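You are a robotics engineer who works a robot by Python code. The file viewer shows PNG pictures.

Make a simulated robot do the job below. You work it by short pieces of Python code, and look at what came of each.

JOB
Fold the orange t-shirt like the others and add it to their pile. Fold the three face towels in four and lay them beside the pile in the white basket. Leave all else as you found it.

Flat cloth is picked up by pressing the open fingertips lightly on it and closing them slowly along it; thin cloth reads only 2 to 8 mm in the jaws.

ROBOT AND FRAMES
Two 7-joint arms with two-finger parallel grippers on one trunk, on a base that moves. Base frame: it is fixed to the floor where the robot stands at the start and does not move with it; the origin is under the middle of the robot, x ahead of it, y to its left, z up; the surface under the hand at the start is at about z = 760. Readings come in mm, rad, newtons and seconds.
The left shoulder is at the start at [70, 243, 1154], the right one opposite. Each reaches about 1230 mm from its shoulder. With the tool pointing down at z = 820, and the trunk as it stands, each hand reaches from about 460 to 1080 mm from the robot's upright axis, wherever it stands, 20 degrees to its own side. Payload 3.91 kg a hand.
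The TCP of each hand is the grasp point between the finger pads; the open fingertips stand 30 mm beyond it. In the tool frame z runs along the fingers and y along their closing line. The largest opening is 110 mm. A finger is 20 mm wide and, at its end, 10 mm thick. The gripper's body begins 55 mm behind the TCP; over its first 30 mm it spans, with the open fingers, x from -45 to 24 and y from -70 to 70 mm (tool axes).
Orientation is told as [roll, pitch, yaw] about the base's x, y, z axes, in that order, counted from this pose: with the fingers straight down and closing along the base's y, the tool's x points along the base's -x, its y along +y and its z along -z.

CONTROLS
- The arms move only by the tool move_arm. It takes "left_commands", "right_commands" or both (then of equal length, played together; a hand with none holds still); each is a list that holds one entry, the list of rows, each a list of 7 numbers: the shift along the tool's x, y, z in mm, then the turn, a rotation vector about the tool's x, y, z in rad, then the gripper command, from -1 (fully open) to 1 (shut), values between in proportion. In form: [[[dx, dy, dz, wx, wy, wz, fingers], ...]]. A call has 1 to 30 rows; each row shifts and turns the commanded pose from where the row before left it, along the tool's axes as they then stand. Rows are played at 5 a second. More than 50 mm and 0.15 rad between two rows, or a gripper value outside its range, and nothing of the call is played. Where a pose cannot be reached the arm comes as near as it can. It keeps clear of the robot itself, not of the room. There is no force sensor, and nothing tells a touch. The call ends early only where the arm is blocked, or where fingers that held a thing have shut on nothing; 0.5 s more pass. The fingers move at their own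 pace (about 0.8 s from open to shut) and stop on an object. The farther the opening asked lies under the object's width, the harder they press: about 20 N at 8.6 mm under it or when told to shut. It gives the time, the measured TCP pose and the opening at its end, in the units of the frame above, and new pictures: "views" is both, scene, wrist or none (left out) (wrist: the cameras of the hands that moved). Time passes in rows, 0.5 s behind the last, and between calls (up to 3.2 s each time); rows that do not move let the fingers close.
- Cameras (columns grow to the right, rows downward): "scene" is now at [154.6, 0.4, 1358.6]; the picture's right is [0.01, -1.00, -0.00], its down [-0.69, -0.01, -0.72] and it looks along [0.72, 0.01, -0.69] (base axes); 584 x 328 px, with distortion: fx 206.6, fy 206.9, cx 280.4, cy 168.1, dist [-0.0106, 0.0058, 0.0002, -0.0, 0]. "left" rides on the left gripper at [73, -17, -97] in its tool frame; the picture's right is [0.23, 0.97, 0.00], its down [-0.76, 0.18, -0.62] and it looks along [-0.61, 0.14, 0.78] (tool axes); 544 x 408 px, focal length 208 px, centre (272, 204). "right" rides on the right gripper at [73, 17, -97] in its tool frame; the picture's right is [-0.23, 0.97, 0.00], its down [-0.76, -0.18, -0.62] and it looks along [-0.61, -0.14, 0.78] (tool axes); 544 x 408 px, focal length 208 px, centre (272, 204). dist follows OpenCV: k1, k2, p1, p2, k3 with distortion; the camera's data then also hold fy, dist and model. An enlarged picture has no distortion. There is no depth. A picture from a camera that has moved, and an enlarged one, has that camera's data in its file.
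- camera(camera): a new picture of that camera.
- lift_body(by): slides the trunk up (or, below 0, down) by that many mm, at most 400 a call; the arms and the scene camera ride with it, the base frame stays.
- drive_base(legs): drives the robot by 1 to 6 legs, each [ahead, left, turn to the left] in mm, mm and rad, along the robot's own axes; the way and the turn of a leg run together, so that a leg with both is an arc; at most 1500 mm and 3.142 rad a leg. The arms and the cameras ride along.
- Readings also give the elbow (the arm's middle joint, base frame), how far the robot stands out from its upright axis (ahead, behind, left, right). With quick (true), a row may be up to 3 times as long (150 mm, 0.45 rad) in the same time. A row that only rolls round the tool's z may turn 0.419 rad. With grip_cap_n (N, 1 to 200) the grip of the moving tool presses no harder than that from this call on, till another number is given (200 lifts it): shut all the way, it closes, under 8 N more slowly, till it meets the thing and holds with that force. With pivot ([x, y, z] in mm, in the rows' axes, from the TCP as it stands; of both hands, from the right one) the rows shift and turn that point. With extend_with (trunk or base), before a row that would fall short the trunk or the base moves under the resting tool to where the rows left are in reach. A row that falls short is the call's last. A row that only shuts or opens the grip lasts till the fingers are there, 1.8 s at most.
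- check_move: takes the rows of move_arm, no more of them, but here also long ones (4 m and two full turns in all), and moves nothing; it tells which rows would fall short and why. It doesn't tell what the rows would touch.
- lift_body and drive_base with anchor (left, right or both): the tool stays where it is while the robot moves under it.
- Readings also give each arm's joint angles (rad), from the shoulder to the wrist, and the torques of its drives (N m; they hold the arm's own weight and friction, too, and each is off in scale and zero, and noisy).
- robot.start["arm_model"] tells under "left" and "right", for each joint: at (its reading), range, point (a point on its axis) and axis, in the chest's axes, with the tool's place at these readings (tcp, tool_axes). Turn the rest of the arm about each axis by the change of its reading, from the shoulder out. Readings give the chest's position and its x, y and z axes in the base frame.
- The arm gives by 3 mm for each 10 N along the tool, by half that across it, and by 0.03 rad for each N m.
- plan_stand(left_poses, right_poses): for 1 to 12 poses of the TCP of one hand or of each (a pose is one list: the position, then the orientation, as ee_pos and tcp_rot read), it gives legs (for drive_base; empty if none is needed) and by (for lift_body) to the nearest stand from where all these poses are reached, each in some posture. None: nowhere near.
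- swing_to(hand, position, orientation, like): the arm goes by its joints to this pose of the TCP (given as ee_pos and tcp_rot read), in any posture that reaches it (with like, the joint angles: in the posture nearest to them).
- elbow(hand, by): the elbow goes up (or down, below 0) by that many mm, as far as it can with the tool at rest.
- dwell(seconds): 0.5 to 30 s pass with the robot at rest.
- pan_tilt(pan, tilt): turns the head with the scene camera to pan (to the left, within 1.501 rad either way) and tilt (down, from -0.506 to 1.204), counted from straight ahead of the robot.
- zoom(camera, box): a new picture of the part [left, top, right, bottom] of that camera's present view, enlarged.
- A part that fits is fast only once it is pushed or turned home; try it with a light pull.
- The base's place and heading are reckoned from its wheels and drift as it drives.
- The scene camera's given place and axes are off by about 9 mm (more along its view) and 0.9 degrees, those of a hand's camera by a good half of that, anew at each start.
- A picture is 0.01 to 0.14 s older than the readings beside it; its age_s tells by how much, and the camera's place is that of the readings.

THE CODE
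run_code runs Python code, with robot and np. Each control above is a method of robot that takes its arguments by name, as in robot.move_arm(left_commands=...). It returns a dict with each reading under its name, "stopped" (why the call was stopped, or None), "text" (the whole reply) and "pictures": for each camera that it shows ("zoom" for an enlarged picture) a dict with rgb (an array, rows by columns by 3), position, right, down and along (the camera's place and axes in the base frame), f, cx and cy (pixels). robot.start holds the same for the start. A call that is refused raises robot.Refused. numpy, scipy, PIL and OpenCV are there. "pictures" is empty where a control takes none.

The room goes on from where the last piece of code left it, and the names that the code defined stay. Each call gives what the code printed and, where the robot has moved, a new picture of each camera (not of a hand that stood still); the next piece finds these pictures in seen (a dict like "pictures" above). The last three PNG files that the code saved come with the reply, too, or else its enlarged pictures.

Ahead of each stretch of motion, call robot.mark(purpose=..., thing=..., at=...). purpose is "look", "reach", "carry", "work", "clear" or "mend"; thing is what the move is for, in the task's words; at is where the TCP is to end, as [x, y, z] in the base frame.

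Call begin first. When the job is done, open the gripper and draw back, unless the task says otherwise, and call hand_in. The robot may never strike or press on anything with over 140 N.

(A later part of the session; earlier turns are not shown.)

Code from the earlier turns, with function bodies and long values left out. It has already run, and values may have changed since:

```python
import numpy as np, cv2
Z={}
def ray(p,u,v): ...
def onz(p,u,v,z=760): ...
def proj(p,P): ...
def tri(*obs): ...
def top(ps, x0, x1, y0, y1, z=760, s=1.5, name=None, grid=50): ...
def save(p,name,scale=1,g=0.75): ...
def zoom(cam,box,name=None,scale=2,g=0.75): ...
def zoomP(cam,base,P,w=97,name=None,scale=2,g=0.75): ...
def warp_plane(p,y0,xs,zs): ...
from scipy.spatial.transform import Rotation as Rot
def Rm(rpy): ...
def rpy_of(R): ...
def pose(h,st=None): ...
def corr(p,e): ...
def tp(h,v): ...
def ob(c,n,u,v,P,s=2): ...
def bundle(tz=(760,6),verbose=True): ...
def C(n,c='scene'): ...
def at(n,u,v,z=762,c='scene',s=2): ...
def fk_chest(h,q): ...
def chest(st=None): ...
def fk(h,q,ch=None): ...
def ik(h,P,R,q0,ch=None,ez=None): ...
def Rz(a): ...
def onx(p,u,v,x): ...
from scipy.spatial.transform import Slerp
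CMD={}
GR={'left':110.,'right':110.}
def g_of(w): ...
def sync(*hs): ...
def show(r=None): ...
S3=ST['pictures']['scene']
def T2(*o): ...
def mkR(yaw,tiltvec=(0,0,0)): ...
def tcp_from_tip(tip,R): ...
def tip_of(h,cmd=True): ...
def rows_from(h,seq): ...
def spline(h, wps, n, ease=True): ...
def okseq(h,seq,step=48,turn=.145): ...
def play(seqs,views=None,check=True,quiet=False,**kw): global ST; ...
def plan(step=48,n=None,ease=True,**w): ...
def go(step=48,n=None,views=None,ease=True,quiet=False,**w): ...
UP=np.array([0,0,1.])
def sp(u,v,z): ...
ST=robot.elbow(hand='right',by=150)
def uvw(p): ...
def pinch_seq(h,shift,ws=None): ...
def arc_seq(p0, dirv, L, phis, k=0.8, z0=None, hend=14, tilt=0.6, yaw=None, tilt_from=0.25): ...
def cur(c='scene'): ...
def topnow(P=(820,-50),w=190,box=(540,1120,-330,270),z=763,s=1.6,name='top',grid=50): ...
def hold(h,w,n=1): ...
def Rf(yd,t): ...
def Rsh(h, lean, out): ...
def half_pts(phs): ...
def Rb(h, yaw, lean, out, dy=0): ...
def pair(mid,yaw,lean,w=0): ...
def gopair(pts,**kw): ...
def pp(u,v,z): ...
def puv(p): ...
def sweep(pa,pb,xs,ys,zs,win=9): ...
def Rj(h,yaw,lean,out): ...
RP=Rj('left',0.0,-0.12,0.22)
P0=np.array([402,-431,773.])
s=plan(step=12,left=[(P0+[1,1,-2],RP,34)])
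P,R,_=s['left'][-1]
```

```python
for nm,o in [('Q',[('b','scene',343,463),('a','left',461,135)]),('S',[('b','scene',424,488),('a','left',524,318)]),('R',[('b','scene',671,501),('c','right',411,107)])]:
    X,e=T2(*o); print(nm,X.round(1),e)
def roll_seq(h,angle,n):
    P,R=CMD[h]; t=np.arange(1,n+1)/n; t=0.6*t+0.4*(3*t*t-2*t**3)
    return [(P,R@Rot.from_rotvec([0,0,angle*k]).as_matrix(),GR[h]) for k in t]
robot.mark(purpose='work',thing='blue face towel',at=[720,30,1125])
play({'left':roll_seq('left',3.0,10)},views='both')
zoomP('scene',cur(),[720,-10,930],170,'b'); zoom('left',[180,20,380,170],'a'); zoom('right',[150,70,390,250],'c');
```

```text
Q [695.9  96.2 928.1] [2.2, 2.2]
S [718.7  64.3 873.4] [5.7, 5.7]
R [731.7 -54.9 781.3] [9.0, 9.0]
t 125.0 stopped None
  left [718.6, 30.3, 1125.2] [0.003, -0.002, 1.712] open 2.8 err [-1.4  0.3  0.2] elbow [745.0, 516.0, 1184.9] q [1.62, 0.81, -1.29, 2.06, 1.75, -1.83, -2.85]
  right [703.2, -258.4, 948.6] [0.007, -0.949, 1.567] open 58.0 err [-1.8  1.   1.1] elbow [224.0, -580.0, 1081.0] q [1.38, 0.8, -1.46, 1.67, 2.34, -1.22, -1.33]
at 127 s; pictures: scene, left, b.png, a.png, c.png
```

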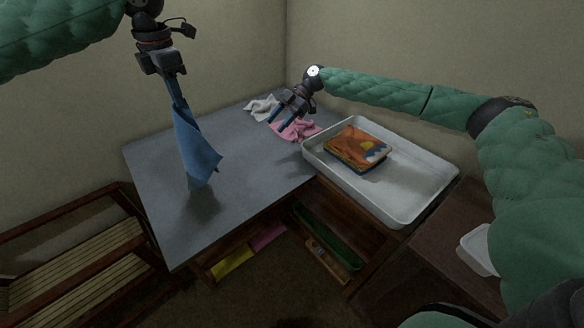

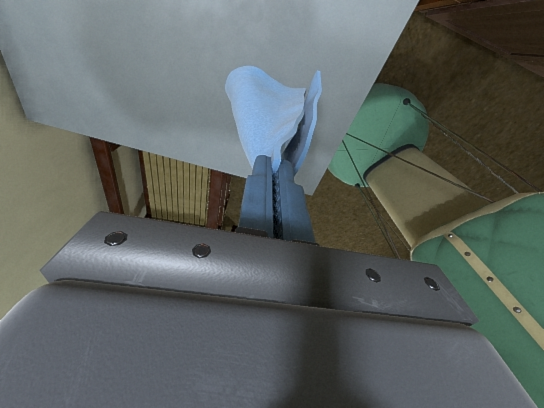

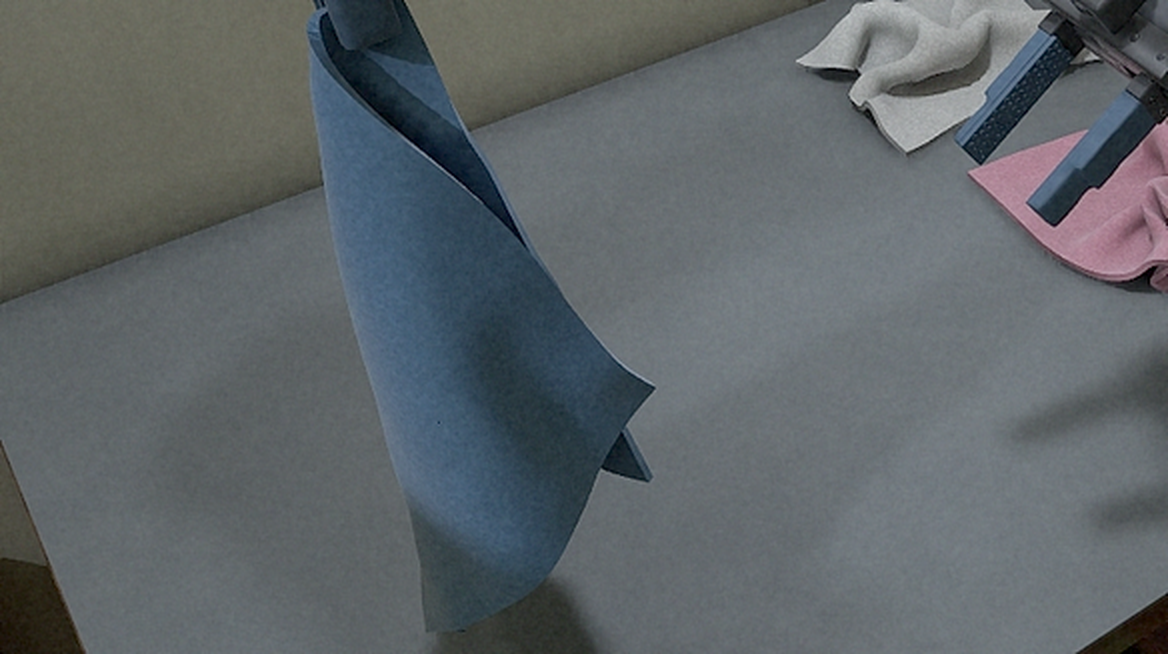

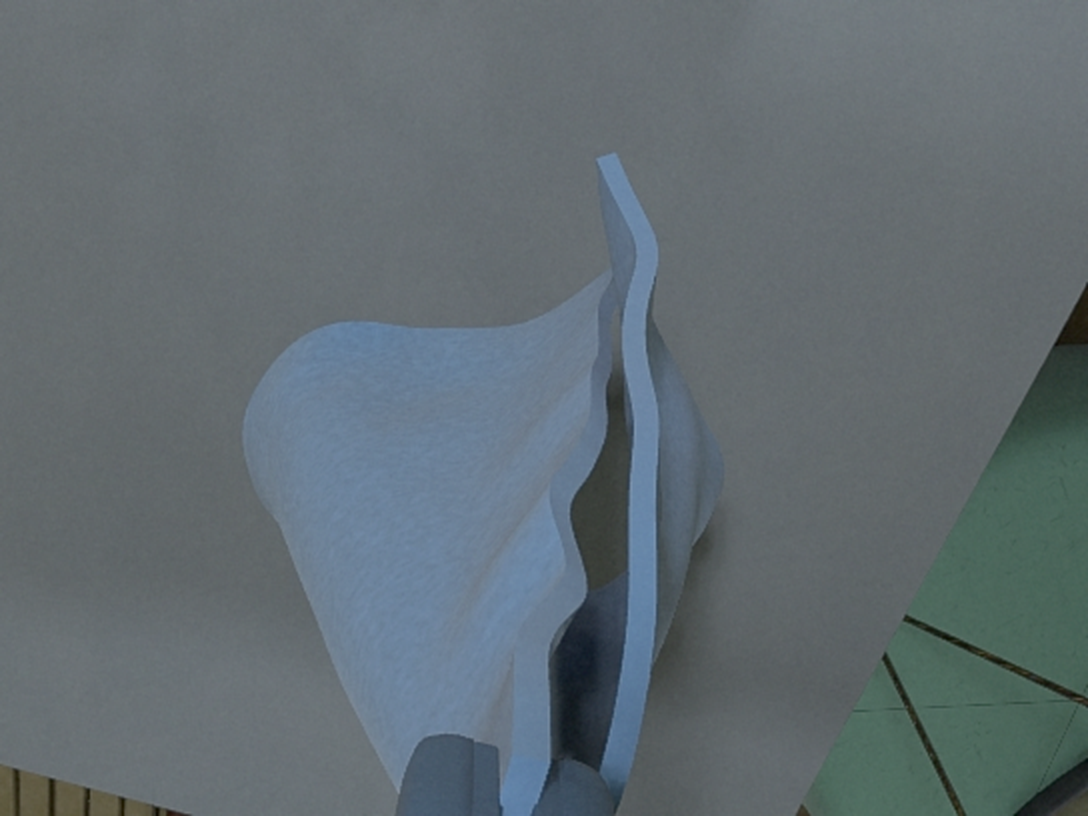

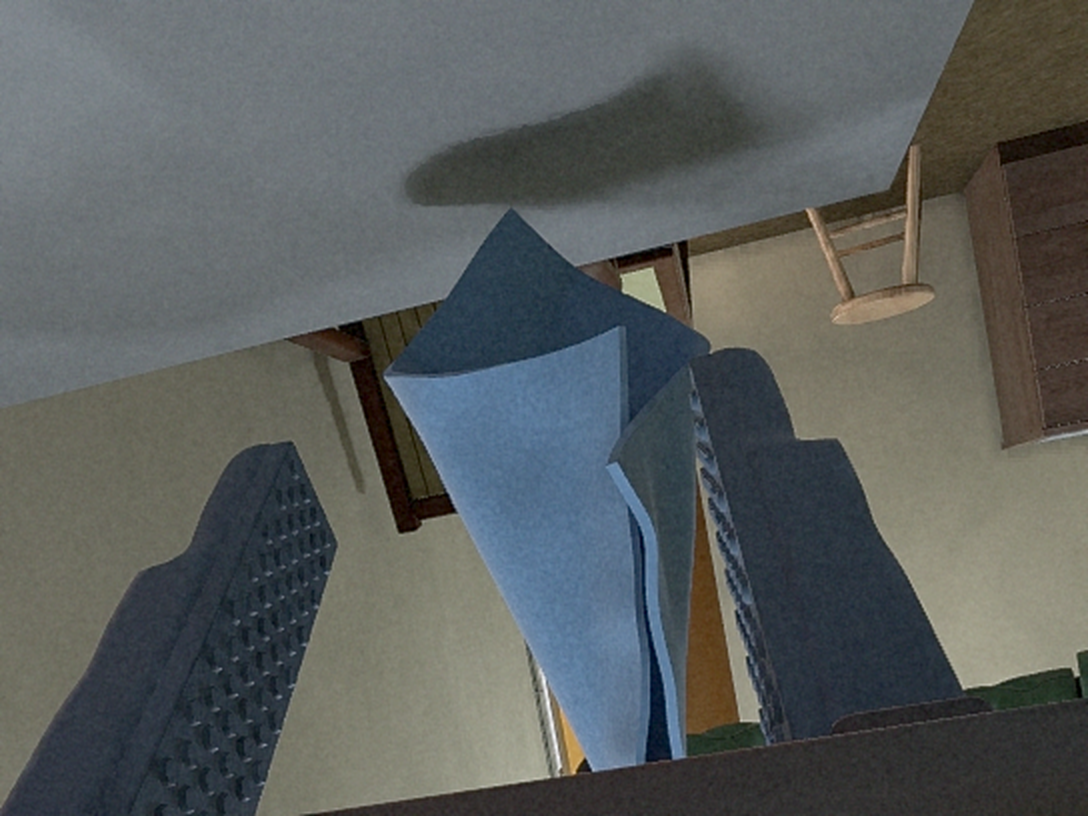

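```python
def curve_match(p1,uv,p2,poly):
    # point uv of picture p1 on the polyline of picture p2
    best=None; poly=np.array(poly,float)
    for a,b in zip(poly[:-1],poly[1:]):
        for t in np.linspace(0,1,40):
            q=a+(b-a)*t; X,e=T2((*p1,*uv),(*p2,*q))
            if best is None or e[0]<best[1]: best=(X.round(1),e[0])
    return best
Q,e=T2(('b','scene',655,388),('a','left',606,156),('c','right',613,463)); print('Q',Q.round(1),e)
print('S',T2(('b','scene',651,480),('c','right',620,327)))
for uv in [(615,358),(570,305),(527,250)]: print('PQ',curve_match(('b','scene'),uv,('c','right'),[(613,463),(650,530),(655,600),(678,700),(680,755)]))
for uv in [(625,427),(600,470)]: print('QR',curve_match(('b','scene'),uv,('c','right'),[(610,460),(625,428),(655,395),(690,362)]))
for uv in [(630,435)]: print('SP',curve_match(('b','scene'),uv,('c','right'),[(622,327),(625,430),(637,530),(640,700)]))
```

```text
Q [704.2 -33.  907.1] [9.9, 16.9, 13.5]
S (array([681.59793888, -13.4586772 , 863.41051678]), [1.9, 1.9])
PQ (array([688.1, -16.2, 934.1]), 0.0)
PQ (array([688.7,  -4.8, 969.9]), 0.1)
PQ (array([ 687.5,    4.9, 1004.4]), 0.2)
QR (array([683.1, -10.1, 898.1]), 0.1)
QR (array([673.6,   8.4, 888.4]), 0.0)
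SP (array([686.1, -11.9, 889. ]), 0.1)
at 127 s; pictures: none, as the robot has not moved
```

```python
print(T2(('b','scene',655,388),('c','right',613,463)),T2(('a','left',606,156),('c','right',613,463)),T2(('a','left',606,156),('b','scene',655,388)))
print({k:v for k,v in Z['a'].items() if k!='rgb'})
zoomP('scene',cur(),[720,-10,930],170,'b'); zoom('left',[180,20,380,170],'a'); zoom('right',[150,70,390,250],'c');
```

```text
(array([690.8819233 , -29.34459948, 912.21096119]), [4.7, 4.7]) (array([707.66617393, -34.79852506, 915.05380535]), [13.9, 13.9]) (array([718.60417257, -36.05856936, 880.91980927]), [0.7, 0.7])
{'position': array([ 747.4,  -39. , 1221.6]), 'right': array([-0.9313, -0.3644,  0.0012]), 'down': array([-0.2835,  0.7269,  0.6255]), 'along': array([-0.2288,  0.5821, -0.7802]), 'f': 566.5, 'cx': 250.2, 'cy': 500.5, 'age_s': 0.051}
at 131 s; pictures: b.png, a.png, c.png
```

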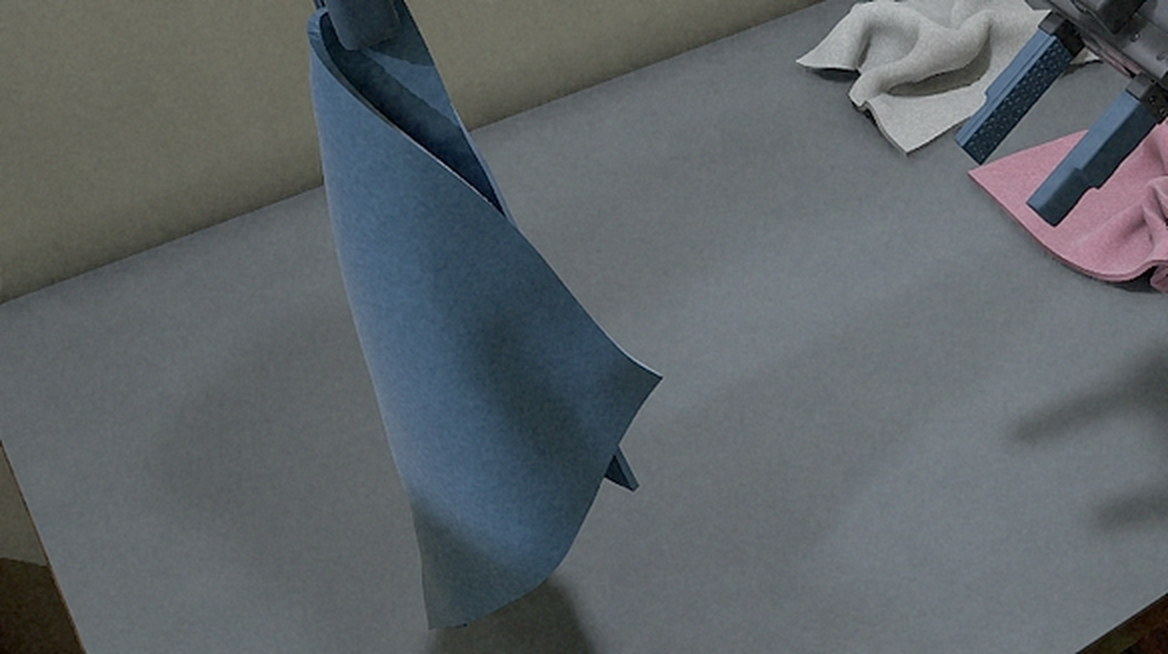

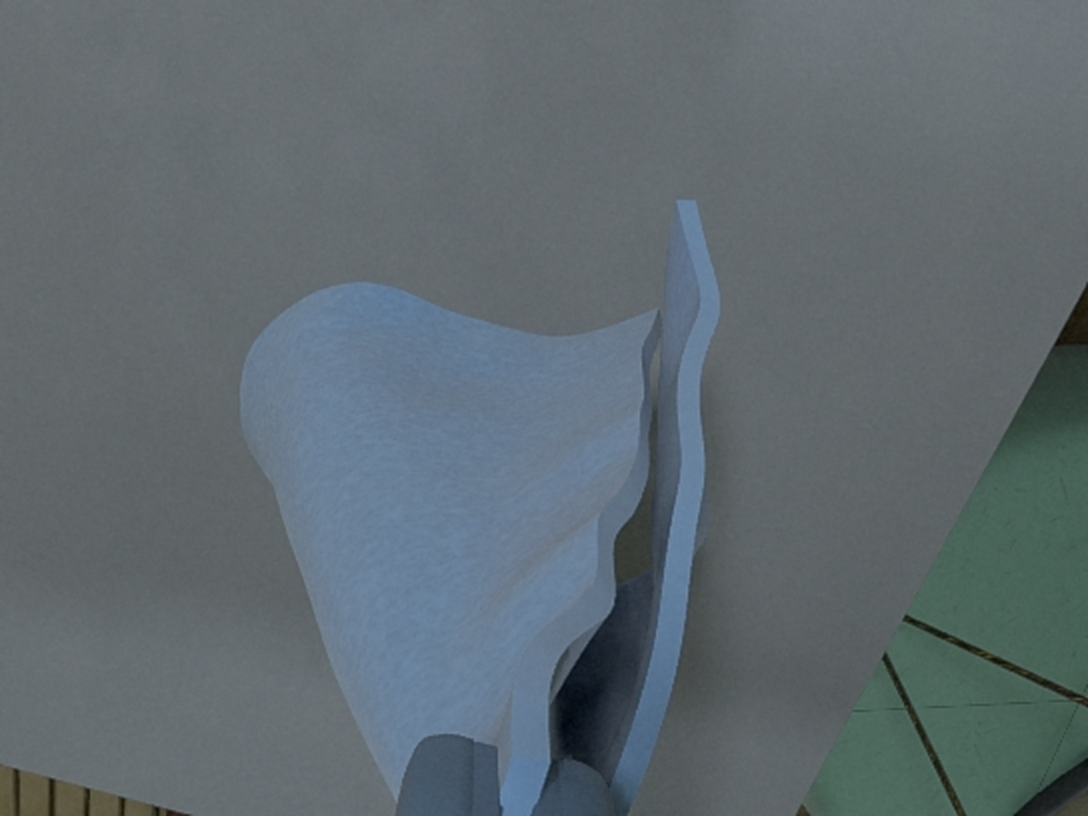

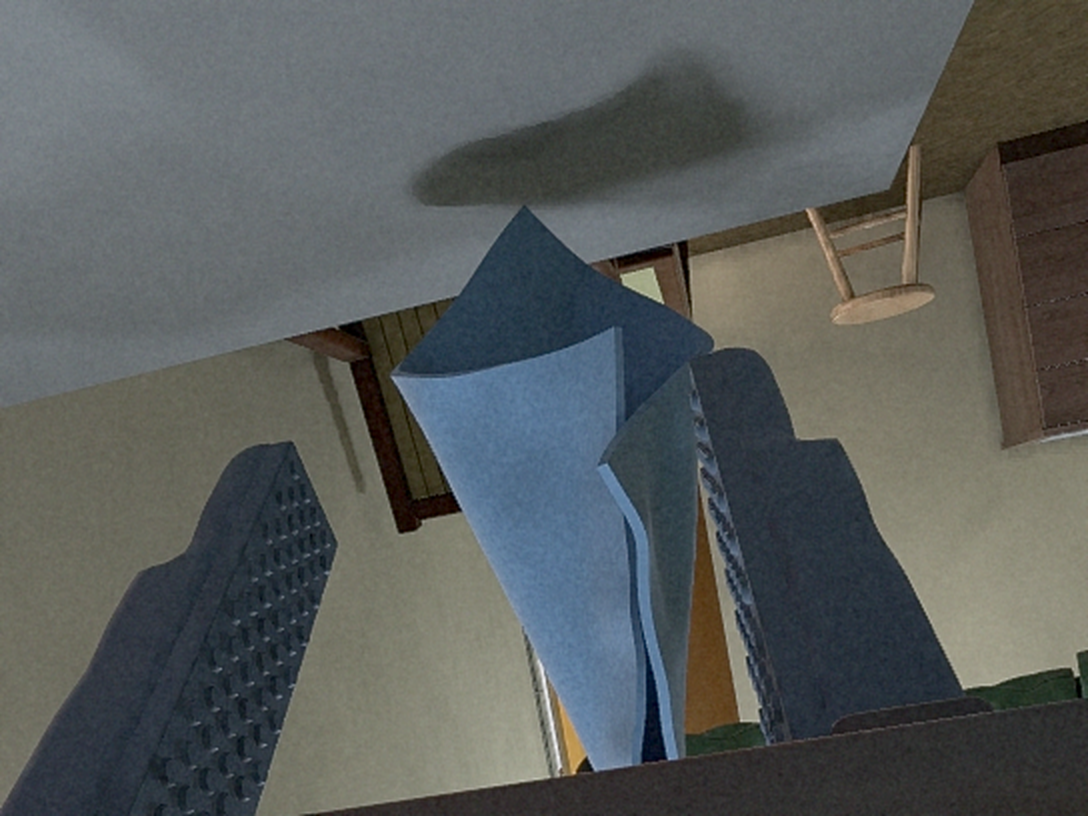

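```python
RQ=Rj('right',0.05,0,1.0)
robot.mark(purpose='reach',thing='blue face towel',at=[692,-35,903])
RLr=CMD['left'][1]
go(step=40,left=[([720,30,1068],RLr,0)],right=[(np.array([691,-23,896])-RQ[:,2]*28,RQ,44)],views='both')
def three(P=[700,-10,900],w=130,lb=[180,20,380,170],rb=[170,90,370,240]):
    zoomP('scene',cur(),P,w,'b'); zoom('left',lb,'a'); zoom('right',rb,'c')
three()
```

```text
t 133.6 stopped None
  left [718.0, 30.2, 1099.0] [0.003, -0.002, 1.714] open 2.8 err [-2.   0.2  1. ] elbow [745.0, 518.0, 1173.0] q [1.59, 0.82, -1.31, 2.08, 1.72, -1.81, -2.84]
  right [692.4, -70.1, 928.5] [-0.004, -1.0, 1.625] open 42.8 err [-1.   1.6  1.2] elbow [300.0, -538.0, 1060.0] q [1.36, 0.64, -1.52, 1.83, 2.27, -0.98, -1.18]
at 135 s; pictures: scene, right, left, b.png, a.png, c.png
```

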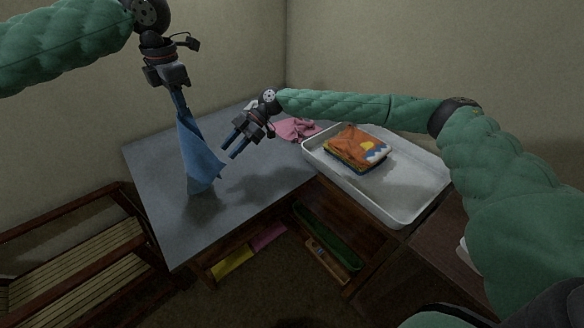

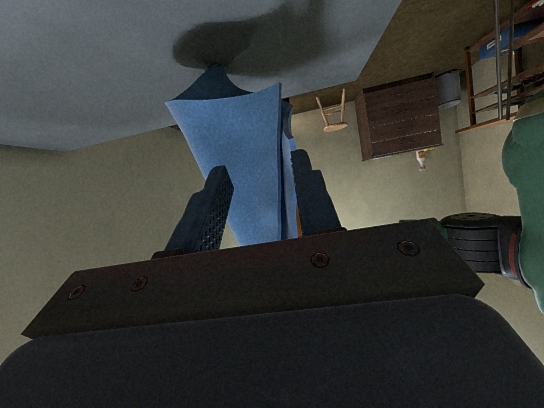

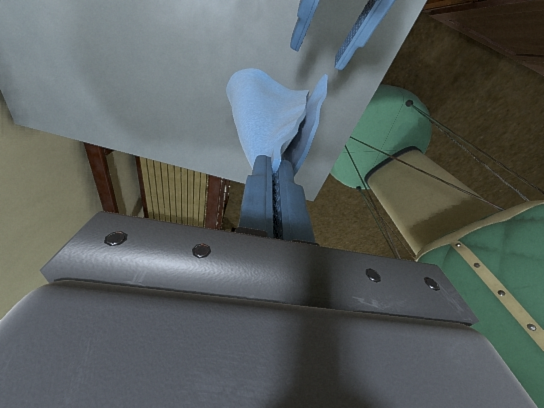

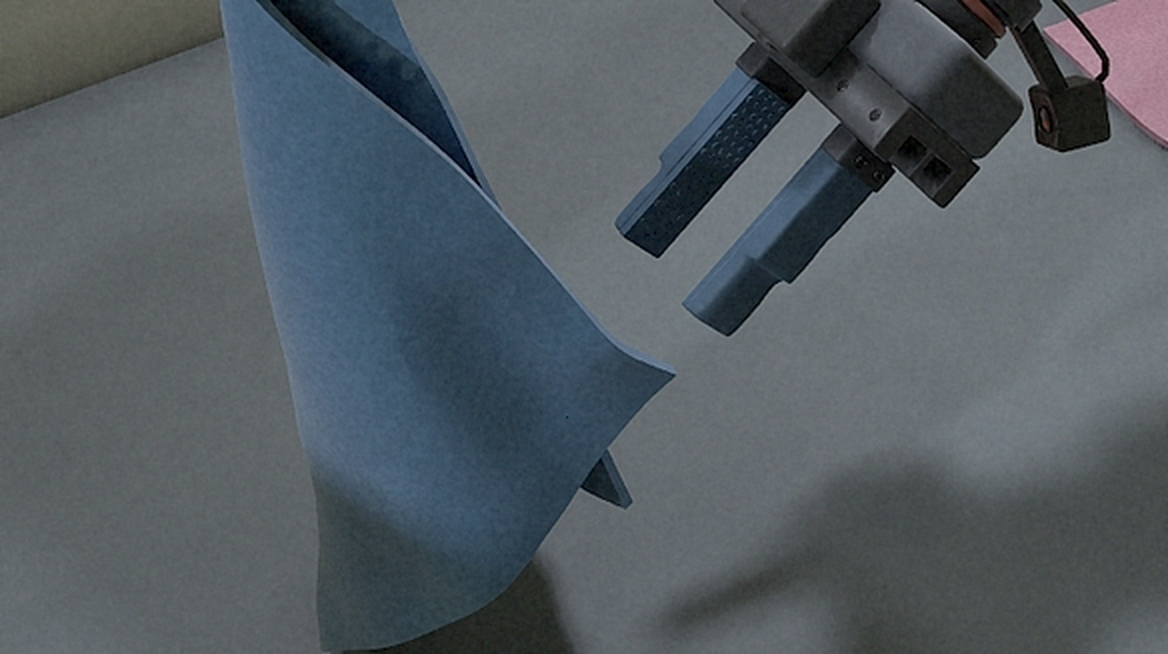

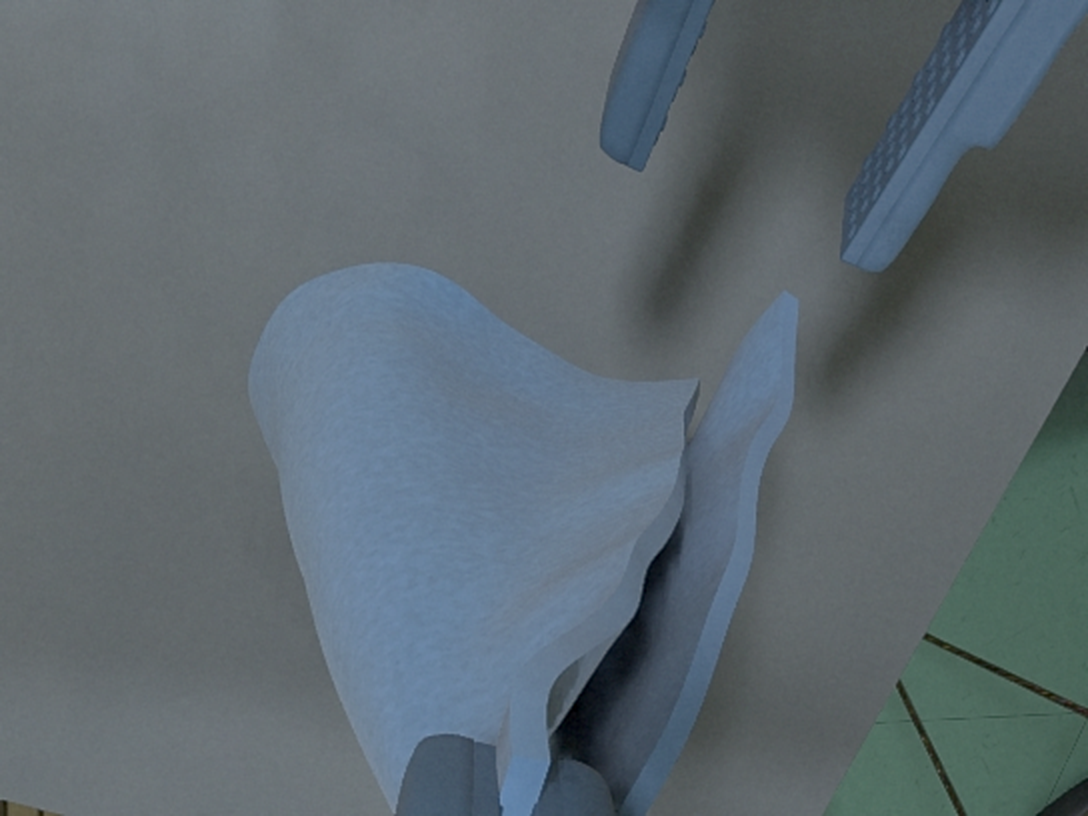

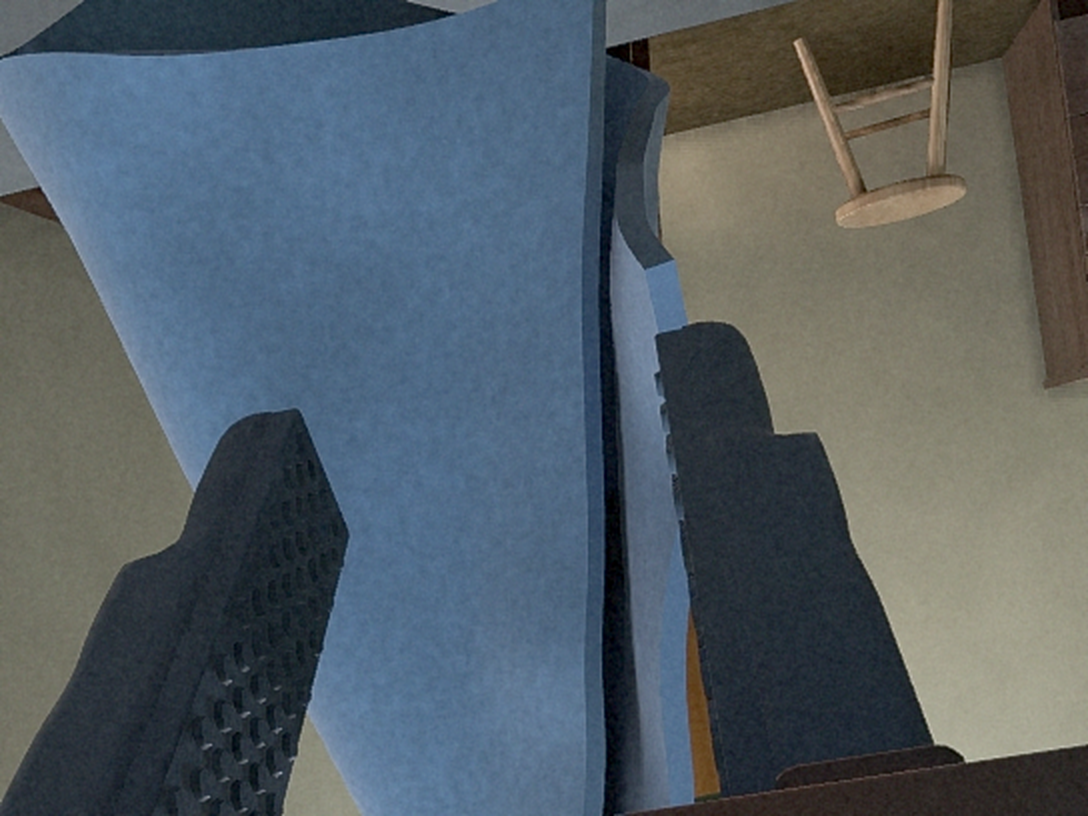

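```python
print('Q',T2(('b','scene',675,374),('c','right',660,264)),T2(('b','scene',675,374),('a','left',792,296),('c','right',660,264)))
print('S',T2(('b','scene',629,505),('a','left',696,383)))
for uv in [(620,343),(560,278),(500,210)]: print('PQ',curve_match(('b','scene'),uv,('a','left'),[(792,296),(788,410),(757,470),(745,570),(700,700),(640,810)]))
for uv in [(640,410),(608,450)]: print('QR',curve_match(('b','scene'),uv,('c','right'),[(660,264),(630,215),(628,160),(660,90)]))
for uv in [(592,200),(590,400),(592,600)]: print('SP',curve_match(('c','right'),uv,('a','left'),[(696,383),(685,450),(675,510),(640,570),(632,615),(545,700)]))
print(tip_of('right',False))
```

```text
Q (array([665.10877109, -32.18347719, 893.5380913 ]), [0.9, 0.9]) (array([667.25604655, -30.3496685 , 892.32690344]), [2.1, 3.8, 2.9])
S (array([670.55390477,  -1.01471267, 837.86821134]), [2.7, 2.7])
PQ (array([669.9, -17.6, 914.4]), 0.1)
PQ (array([674.8,  -5.8, 947.1]), 0.0)
PQ (array([679.7,   4.6, 978.1]), 0.0)
QR (array([665.2, -16.5, 885.5]), 0.0)
QR (array([665.2,  -1.6, 873.6]), 0.0)
SP (array([671.2,  19.6, 869.6]), 0.0)
SP (array([677.8,  17.6, 904.1]), 0.0)
SP (array([684.9,  35. , 940.8]), 0.0)
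[691.15217977 -44.8866459  912.2910605 ]
at 135 s; pictures: none, as the robot has not moved
```

```python
RQ=Rj('right',0.0,0,1.0); T=np.array([669,-8.5,892.])
s=plan(step=16,right=[(T-RQ[:,2]*27,RQ,40),(T,RQ,34)]); P,R,_=s['right'][-1]; s['right']+=[(P,R,w) for w in (20,0,0)]
play(s,views='both'); three()
```

```text
t 137.3 stopped None
  left [718.0, 30.2, 1099.0] [0.003, -0.002, 1.714] open 2.8 err [-2.   0.2  1. ] elbow [745.0, 518.0, 1173.0] q [1.59, 0.82, -1.31, 2.08, 1.72, -1.81, -2.84]
  right [667.8, -31.8, 909.0] [0.007, -0.998, 1.562] open 3.1 err [-1.2  1.9  0.8] elbow [301.0, -536.0, 1054.0] q [1.35, 0.63, -1.56, 1.92, 2.19, -0.85, -1.07]
at 137 s; pictures: scene, right, b.png, a.png, c.png
```

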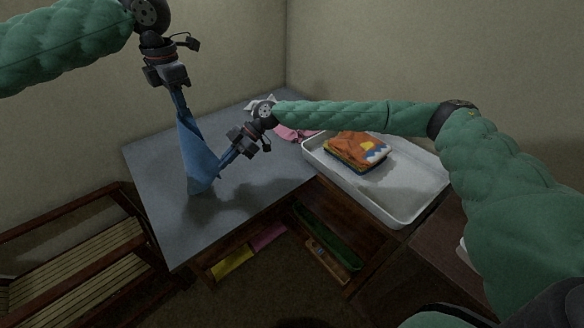

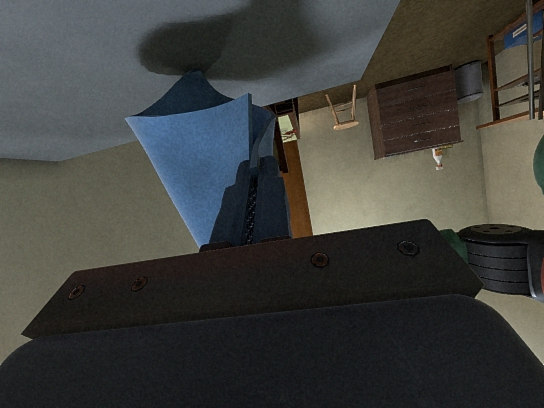

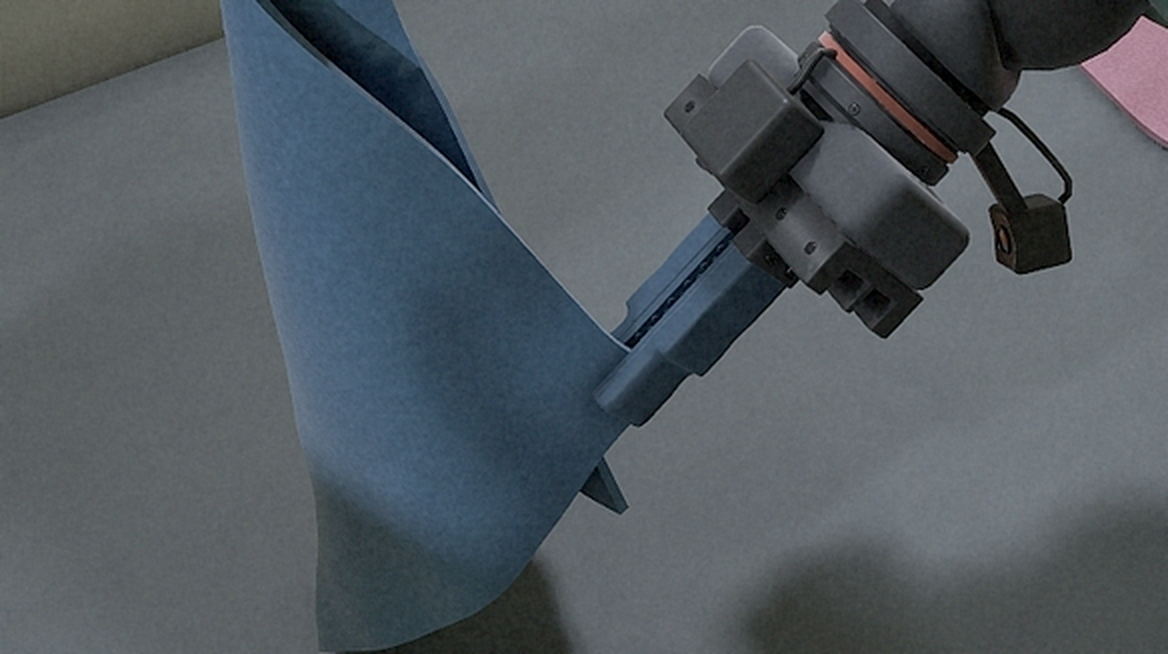

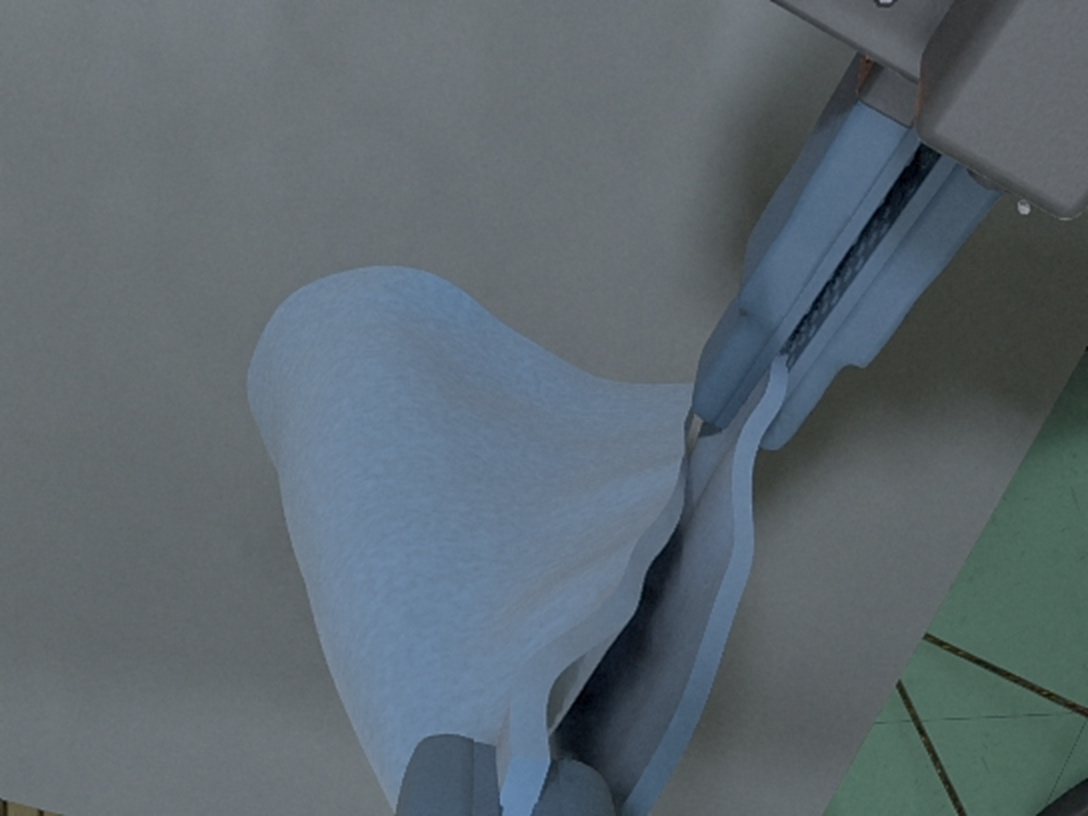

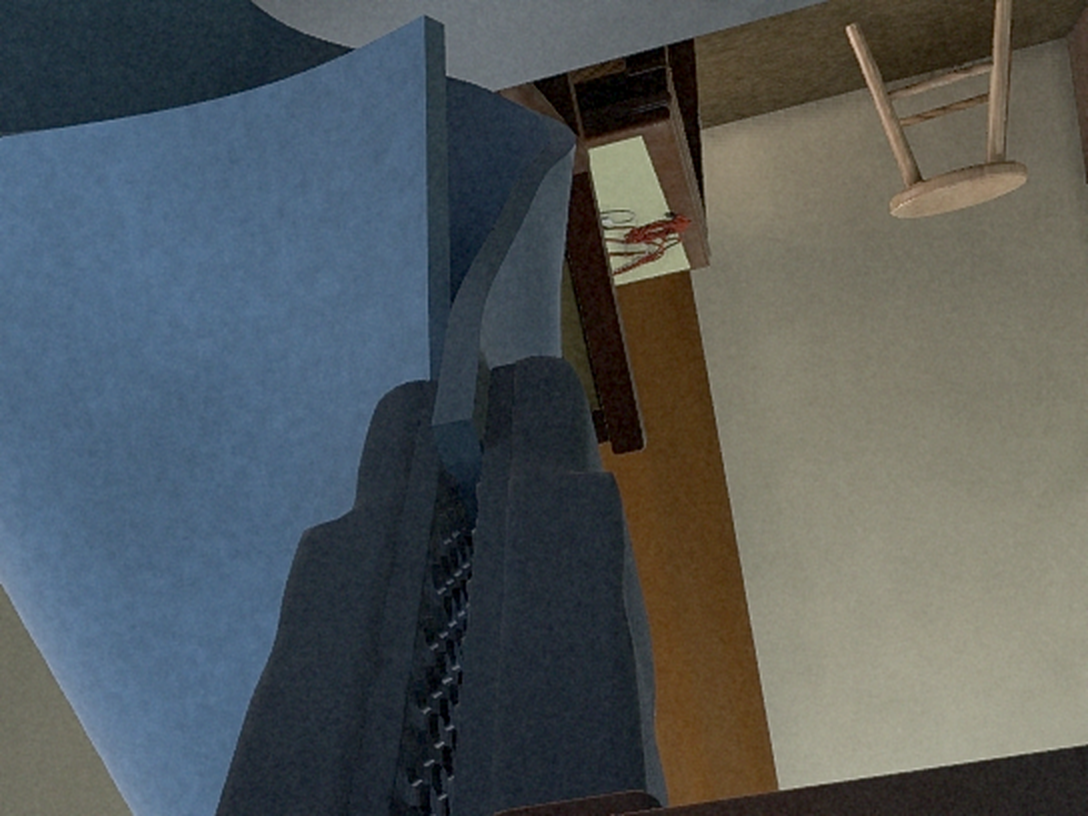

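```python
S=cur()
print('table left edge',[onz(C(S3),u,v,759.5).round() for u,v in [(170,271),(122,148)]])
TA=np.radians(3.8); Ut=Rz(TA)@[1,0,0]; Vt=Rz(TA)@[0,1,0]
def smooth(n): t=np.arange(1,n+1)/n; return 0.45*t+0.55*(3*t*t-2*t**3)
def spread(Lend,Rl_end,Rr_end,span,n,roll=0.,bump=40,dirn=None):
    L0,Rt0=tip_of('left'),tip_of('right'); d0=Rt0-L0; l0=np.linalg.norm(d0); d1=-Vt if dirn is None else dirn
    rv=np.cross(d0/l0,d1); rv=rv/np.linalg.norm(rv)*np.arccos(np.clip(d0@d1/l0,-1,1))
    Rl0=CMD['left'][1]; Rr0=CMD['right'][1]
    Rl1=Rl_end@Rot.from_rotvec([0,0,-roll]).as_matrix()
    sl=Slerp([0,1],Rot.from_matrix(np.array([Rl0,Rl1]))); sr=Slerp([0,1],Rot.from_matrix(np.array([Rr0,Rr_end])))
    out={'left':[],'right':[]}
    for t in smooth(n):
        t=min(t,1.); L=L0+(np.array(Lend)-L0)*t+UP*bump*np.sin(np.pi*t)
        Rr_=L+Rot.from_rotvec(rv*t).apply(d0/l0)*(l0+(span-l0)*t*t)
        A=sl(t).as_matrix()@Rot.from_rotvec([0,0,roll*t]).as_matrix(); Bm=sr(t).as_matrix()
        out['left'].append((tcp_from_tip(L,A),A,0.)); out['right'].append((tcp_from_tip(Rr_,Bm),Bm,0.))
    return out
RLs=Rj('left',TA,0,0.1); RRs=Rj('right',TA,0,0.1)
robot.mark(purpose='work',thing='blue face towel',at=[645,50,1040])
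for n in range(14,40):
    s=spread([632,255,1010],RLs,RRs,206,n,roll=-2.9)
    if okseq('left',s['left']) and okseq('right',s['right']): break
print(n)
play(s,views='both')
zoomP('scene',cur(),[640,150,890],190,'b'); zoom('left',[130,0,430,225],'a'); zoom('right',[120,0,420,225],'c');
```

```text
table left edge [array([511., 235., 760.]), array([1163.,  276.,  760.])]
27
t 143.8 stopped None
  left [630.4, 258.8, 1041.0] [0.0, -0.101, -1.508] open 2.8 err [-1.4  0.8  1.1] elbow [575.0, 772.0, 1165.0] q [1.6, 1.39, -1.38, 2.49, 1.74, -1.6, 0.05]
  right [644.7, 49.0, 1041.0] [0.005, -0.096, 1.632] open 3.1 err [-1.2  2.5  1.1] elbow [416.0, -408.0, 1335.0] q [1.93, 0.3, -1.78, 1.99, 1.9, -1.26, -0.47]
at 145 s; pictures: scene, right, left, b.png, a.png, c.png
```

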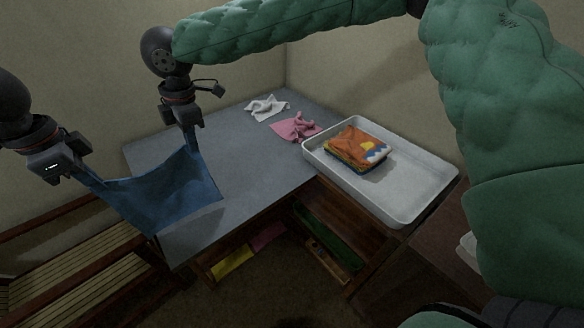

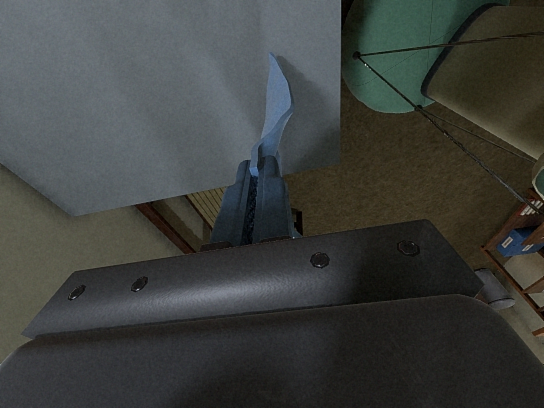

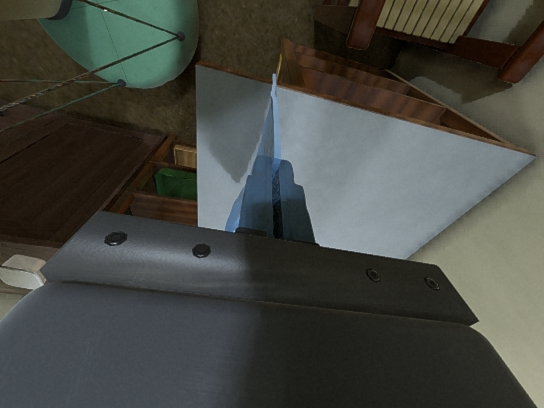

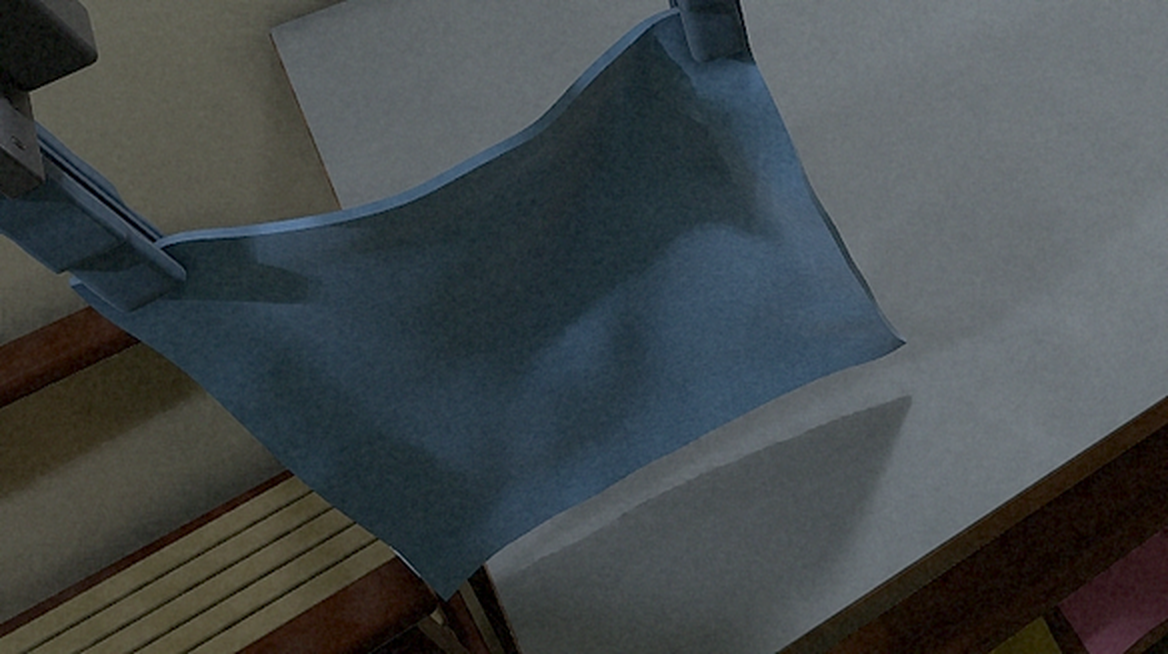

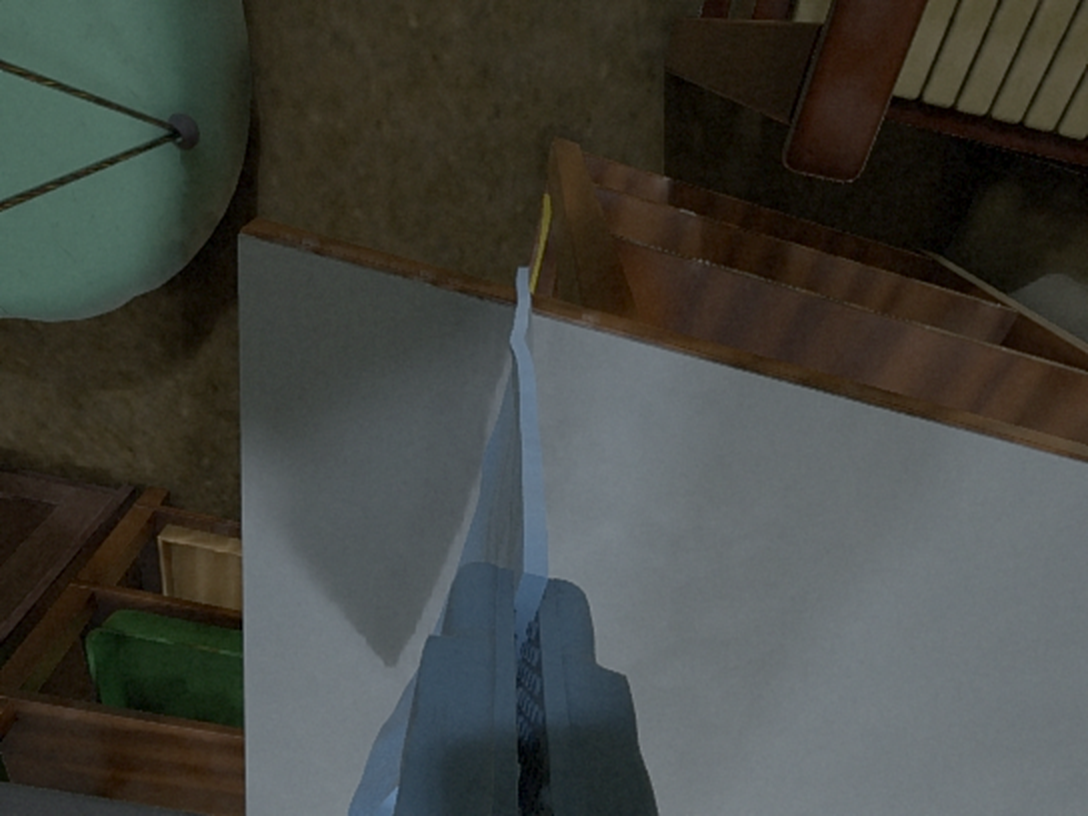

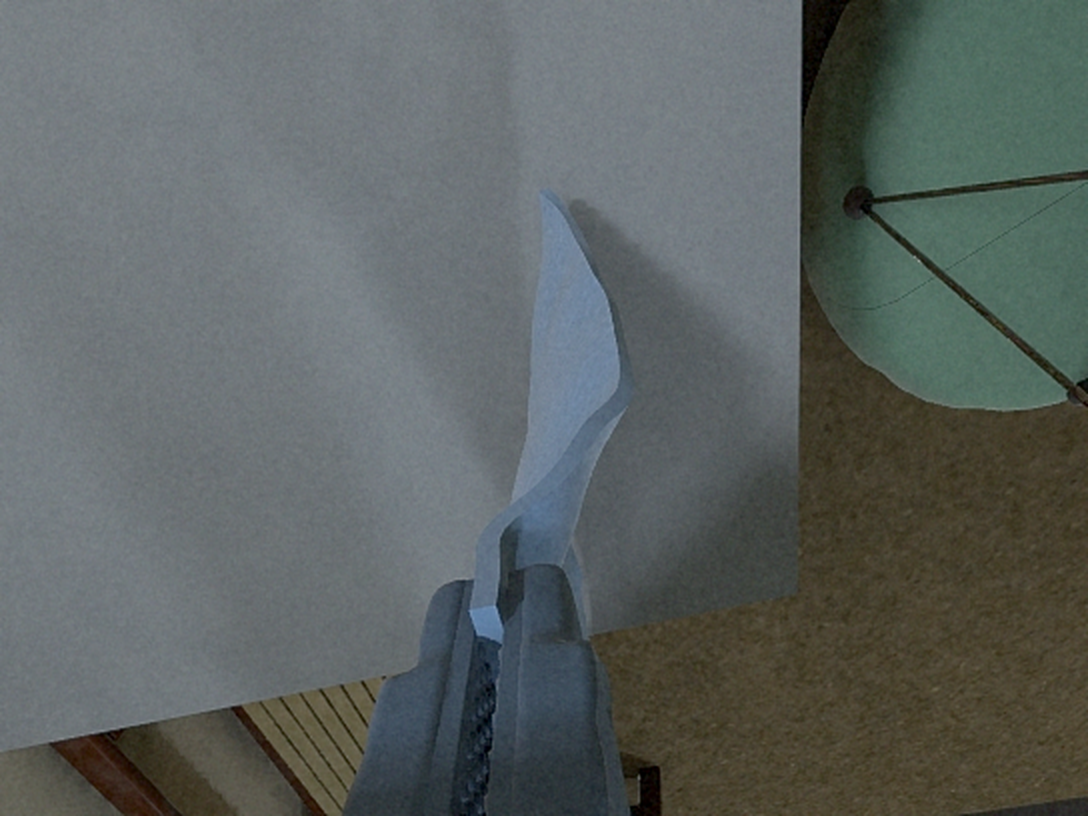

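```python
bl,e1=T2(('b','scene',446,600),('a','left',523,268)); br,e2=T2(('b','scene',906,343),('c','right',545,190))
print(bl,e1,br,e2,np.linalg.norm(bl-br),tip_of('left',False),tip_of('right',False))
print('table corner',at('a',240,236,759.5,'left'),at('a',1085,462,759.5,'left'))
print('armrest',T2(('a','left',786,170),('b','scene',437,597)))
E0=np.array([511,235.,0])
def tv(p): return np.array([(p-E0)@Ut,(p-E0)@Vt,p[2]]).round(1)
def tw(u,v,z): return E0+Ut*u+Vt*v+UP*z
print(tv(bl),tv(br),tv(tip_of('left')),tv(tip_of('right')))
```

```text
[627.36683886 262.38610665 771.78188643] [0.6, 0.6] [625.75759664  19.10334201 791.94778649] [0.0, 0.0] 244.12242165929655 [ 630.58982472  255.78111099 1011.15288497] [ 644.37439757   51.86098358 1011.13850714]
table corner [511.  236.3 759.5] [918.1 263.1 759.5]
armrest (array([762.3955801 , 315.60478119, 598.74383165]), [0.2, 0.2])
[117.9  19.6 771.8] [ 100.2 -223.   791.9] [ 122.1   11.9 1010. ] [ 122.1 -194.1 1010. ]
at 145 s; pictures: none, as the robot has not moved
```

```python
def dr(u,z,lean,vl=21,span=214,w=0,du=0,out=0.1):
    return (tw(u+du/2,vl,z),Rj('left',TA,lean,out),w),(tw(u-du/2,vl-span,z),Rj('right',TA,lean,out),w)
def godr(pts,**kw):
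    w=[dr(*p) if not isinstance(p,dict) else dr(**p) for p in pts]; return go(left=[a for a,b in w],right=[b for a,b in w],**kw)
robot.mark(purpose='work',thing='blue face towel',at=list(tw(200,-193,805)))
godr([(165,998,0.08),(225,968,0.2),(280,922,0.25),(312,886,0.1)],step=30,views='both')
zoomP('scene',cur(),[760,150,800],170,'b'); zoom('left',[60,0,400,255],'a'); zoom('right',[150,0,490,255],'c');
```

```text
t 147.8 stopped None
  left [822.8, 280.4, 916.4] [-0.103, -0.099, -1.496] open 2.8 err [-0.9  0.6  0.7] elbow [603.0, 746.0, 1136.0] q [1.45, 1.32, -1.52, 2.05, 1.63, -1.46, -0.33]
  right [836.5, 62.1, 916.2] [0.106, -0.096, 1.627] open 3.1 err [-1.8  1.8  0.5] elbow [509.0, -307.0, 1231.0] q [1.73, 0.05, -1.86, 1.43, 1.92, -1.31, -0.79]
at 148 s; pictures: scene, right, left, b.png, a.png, c.png
```

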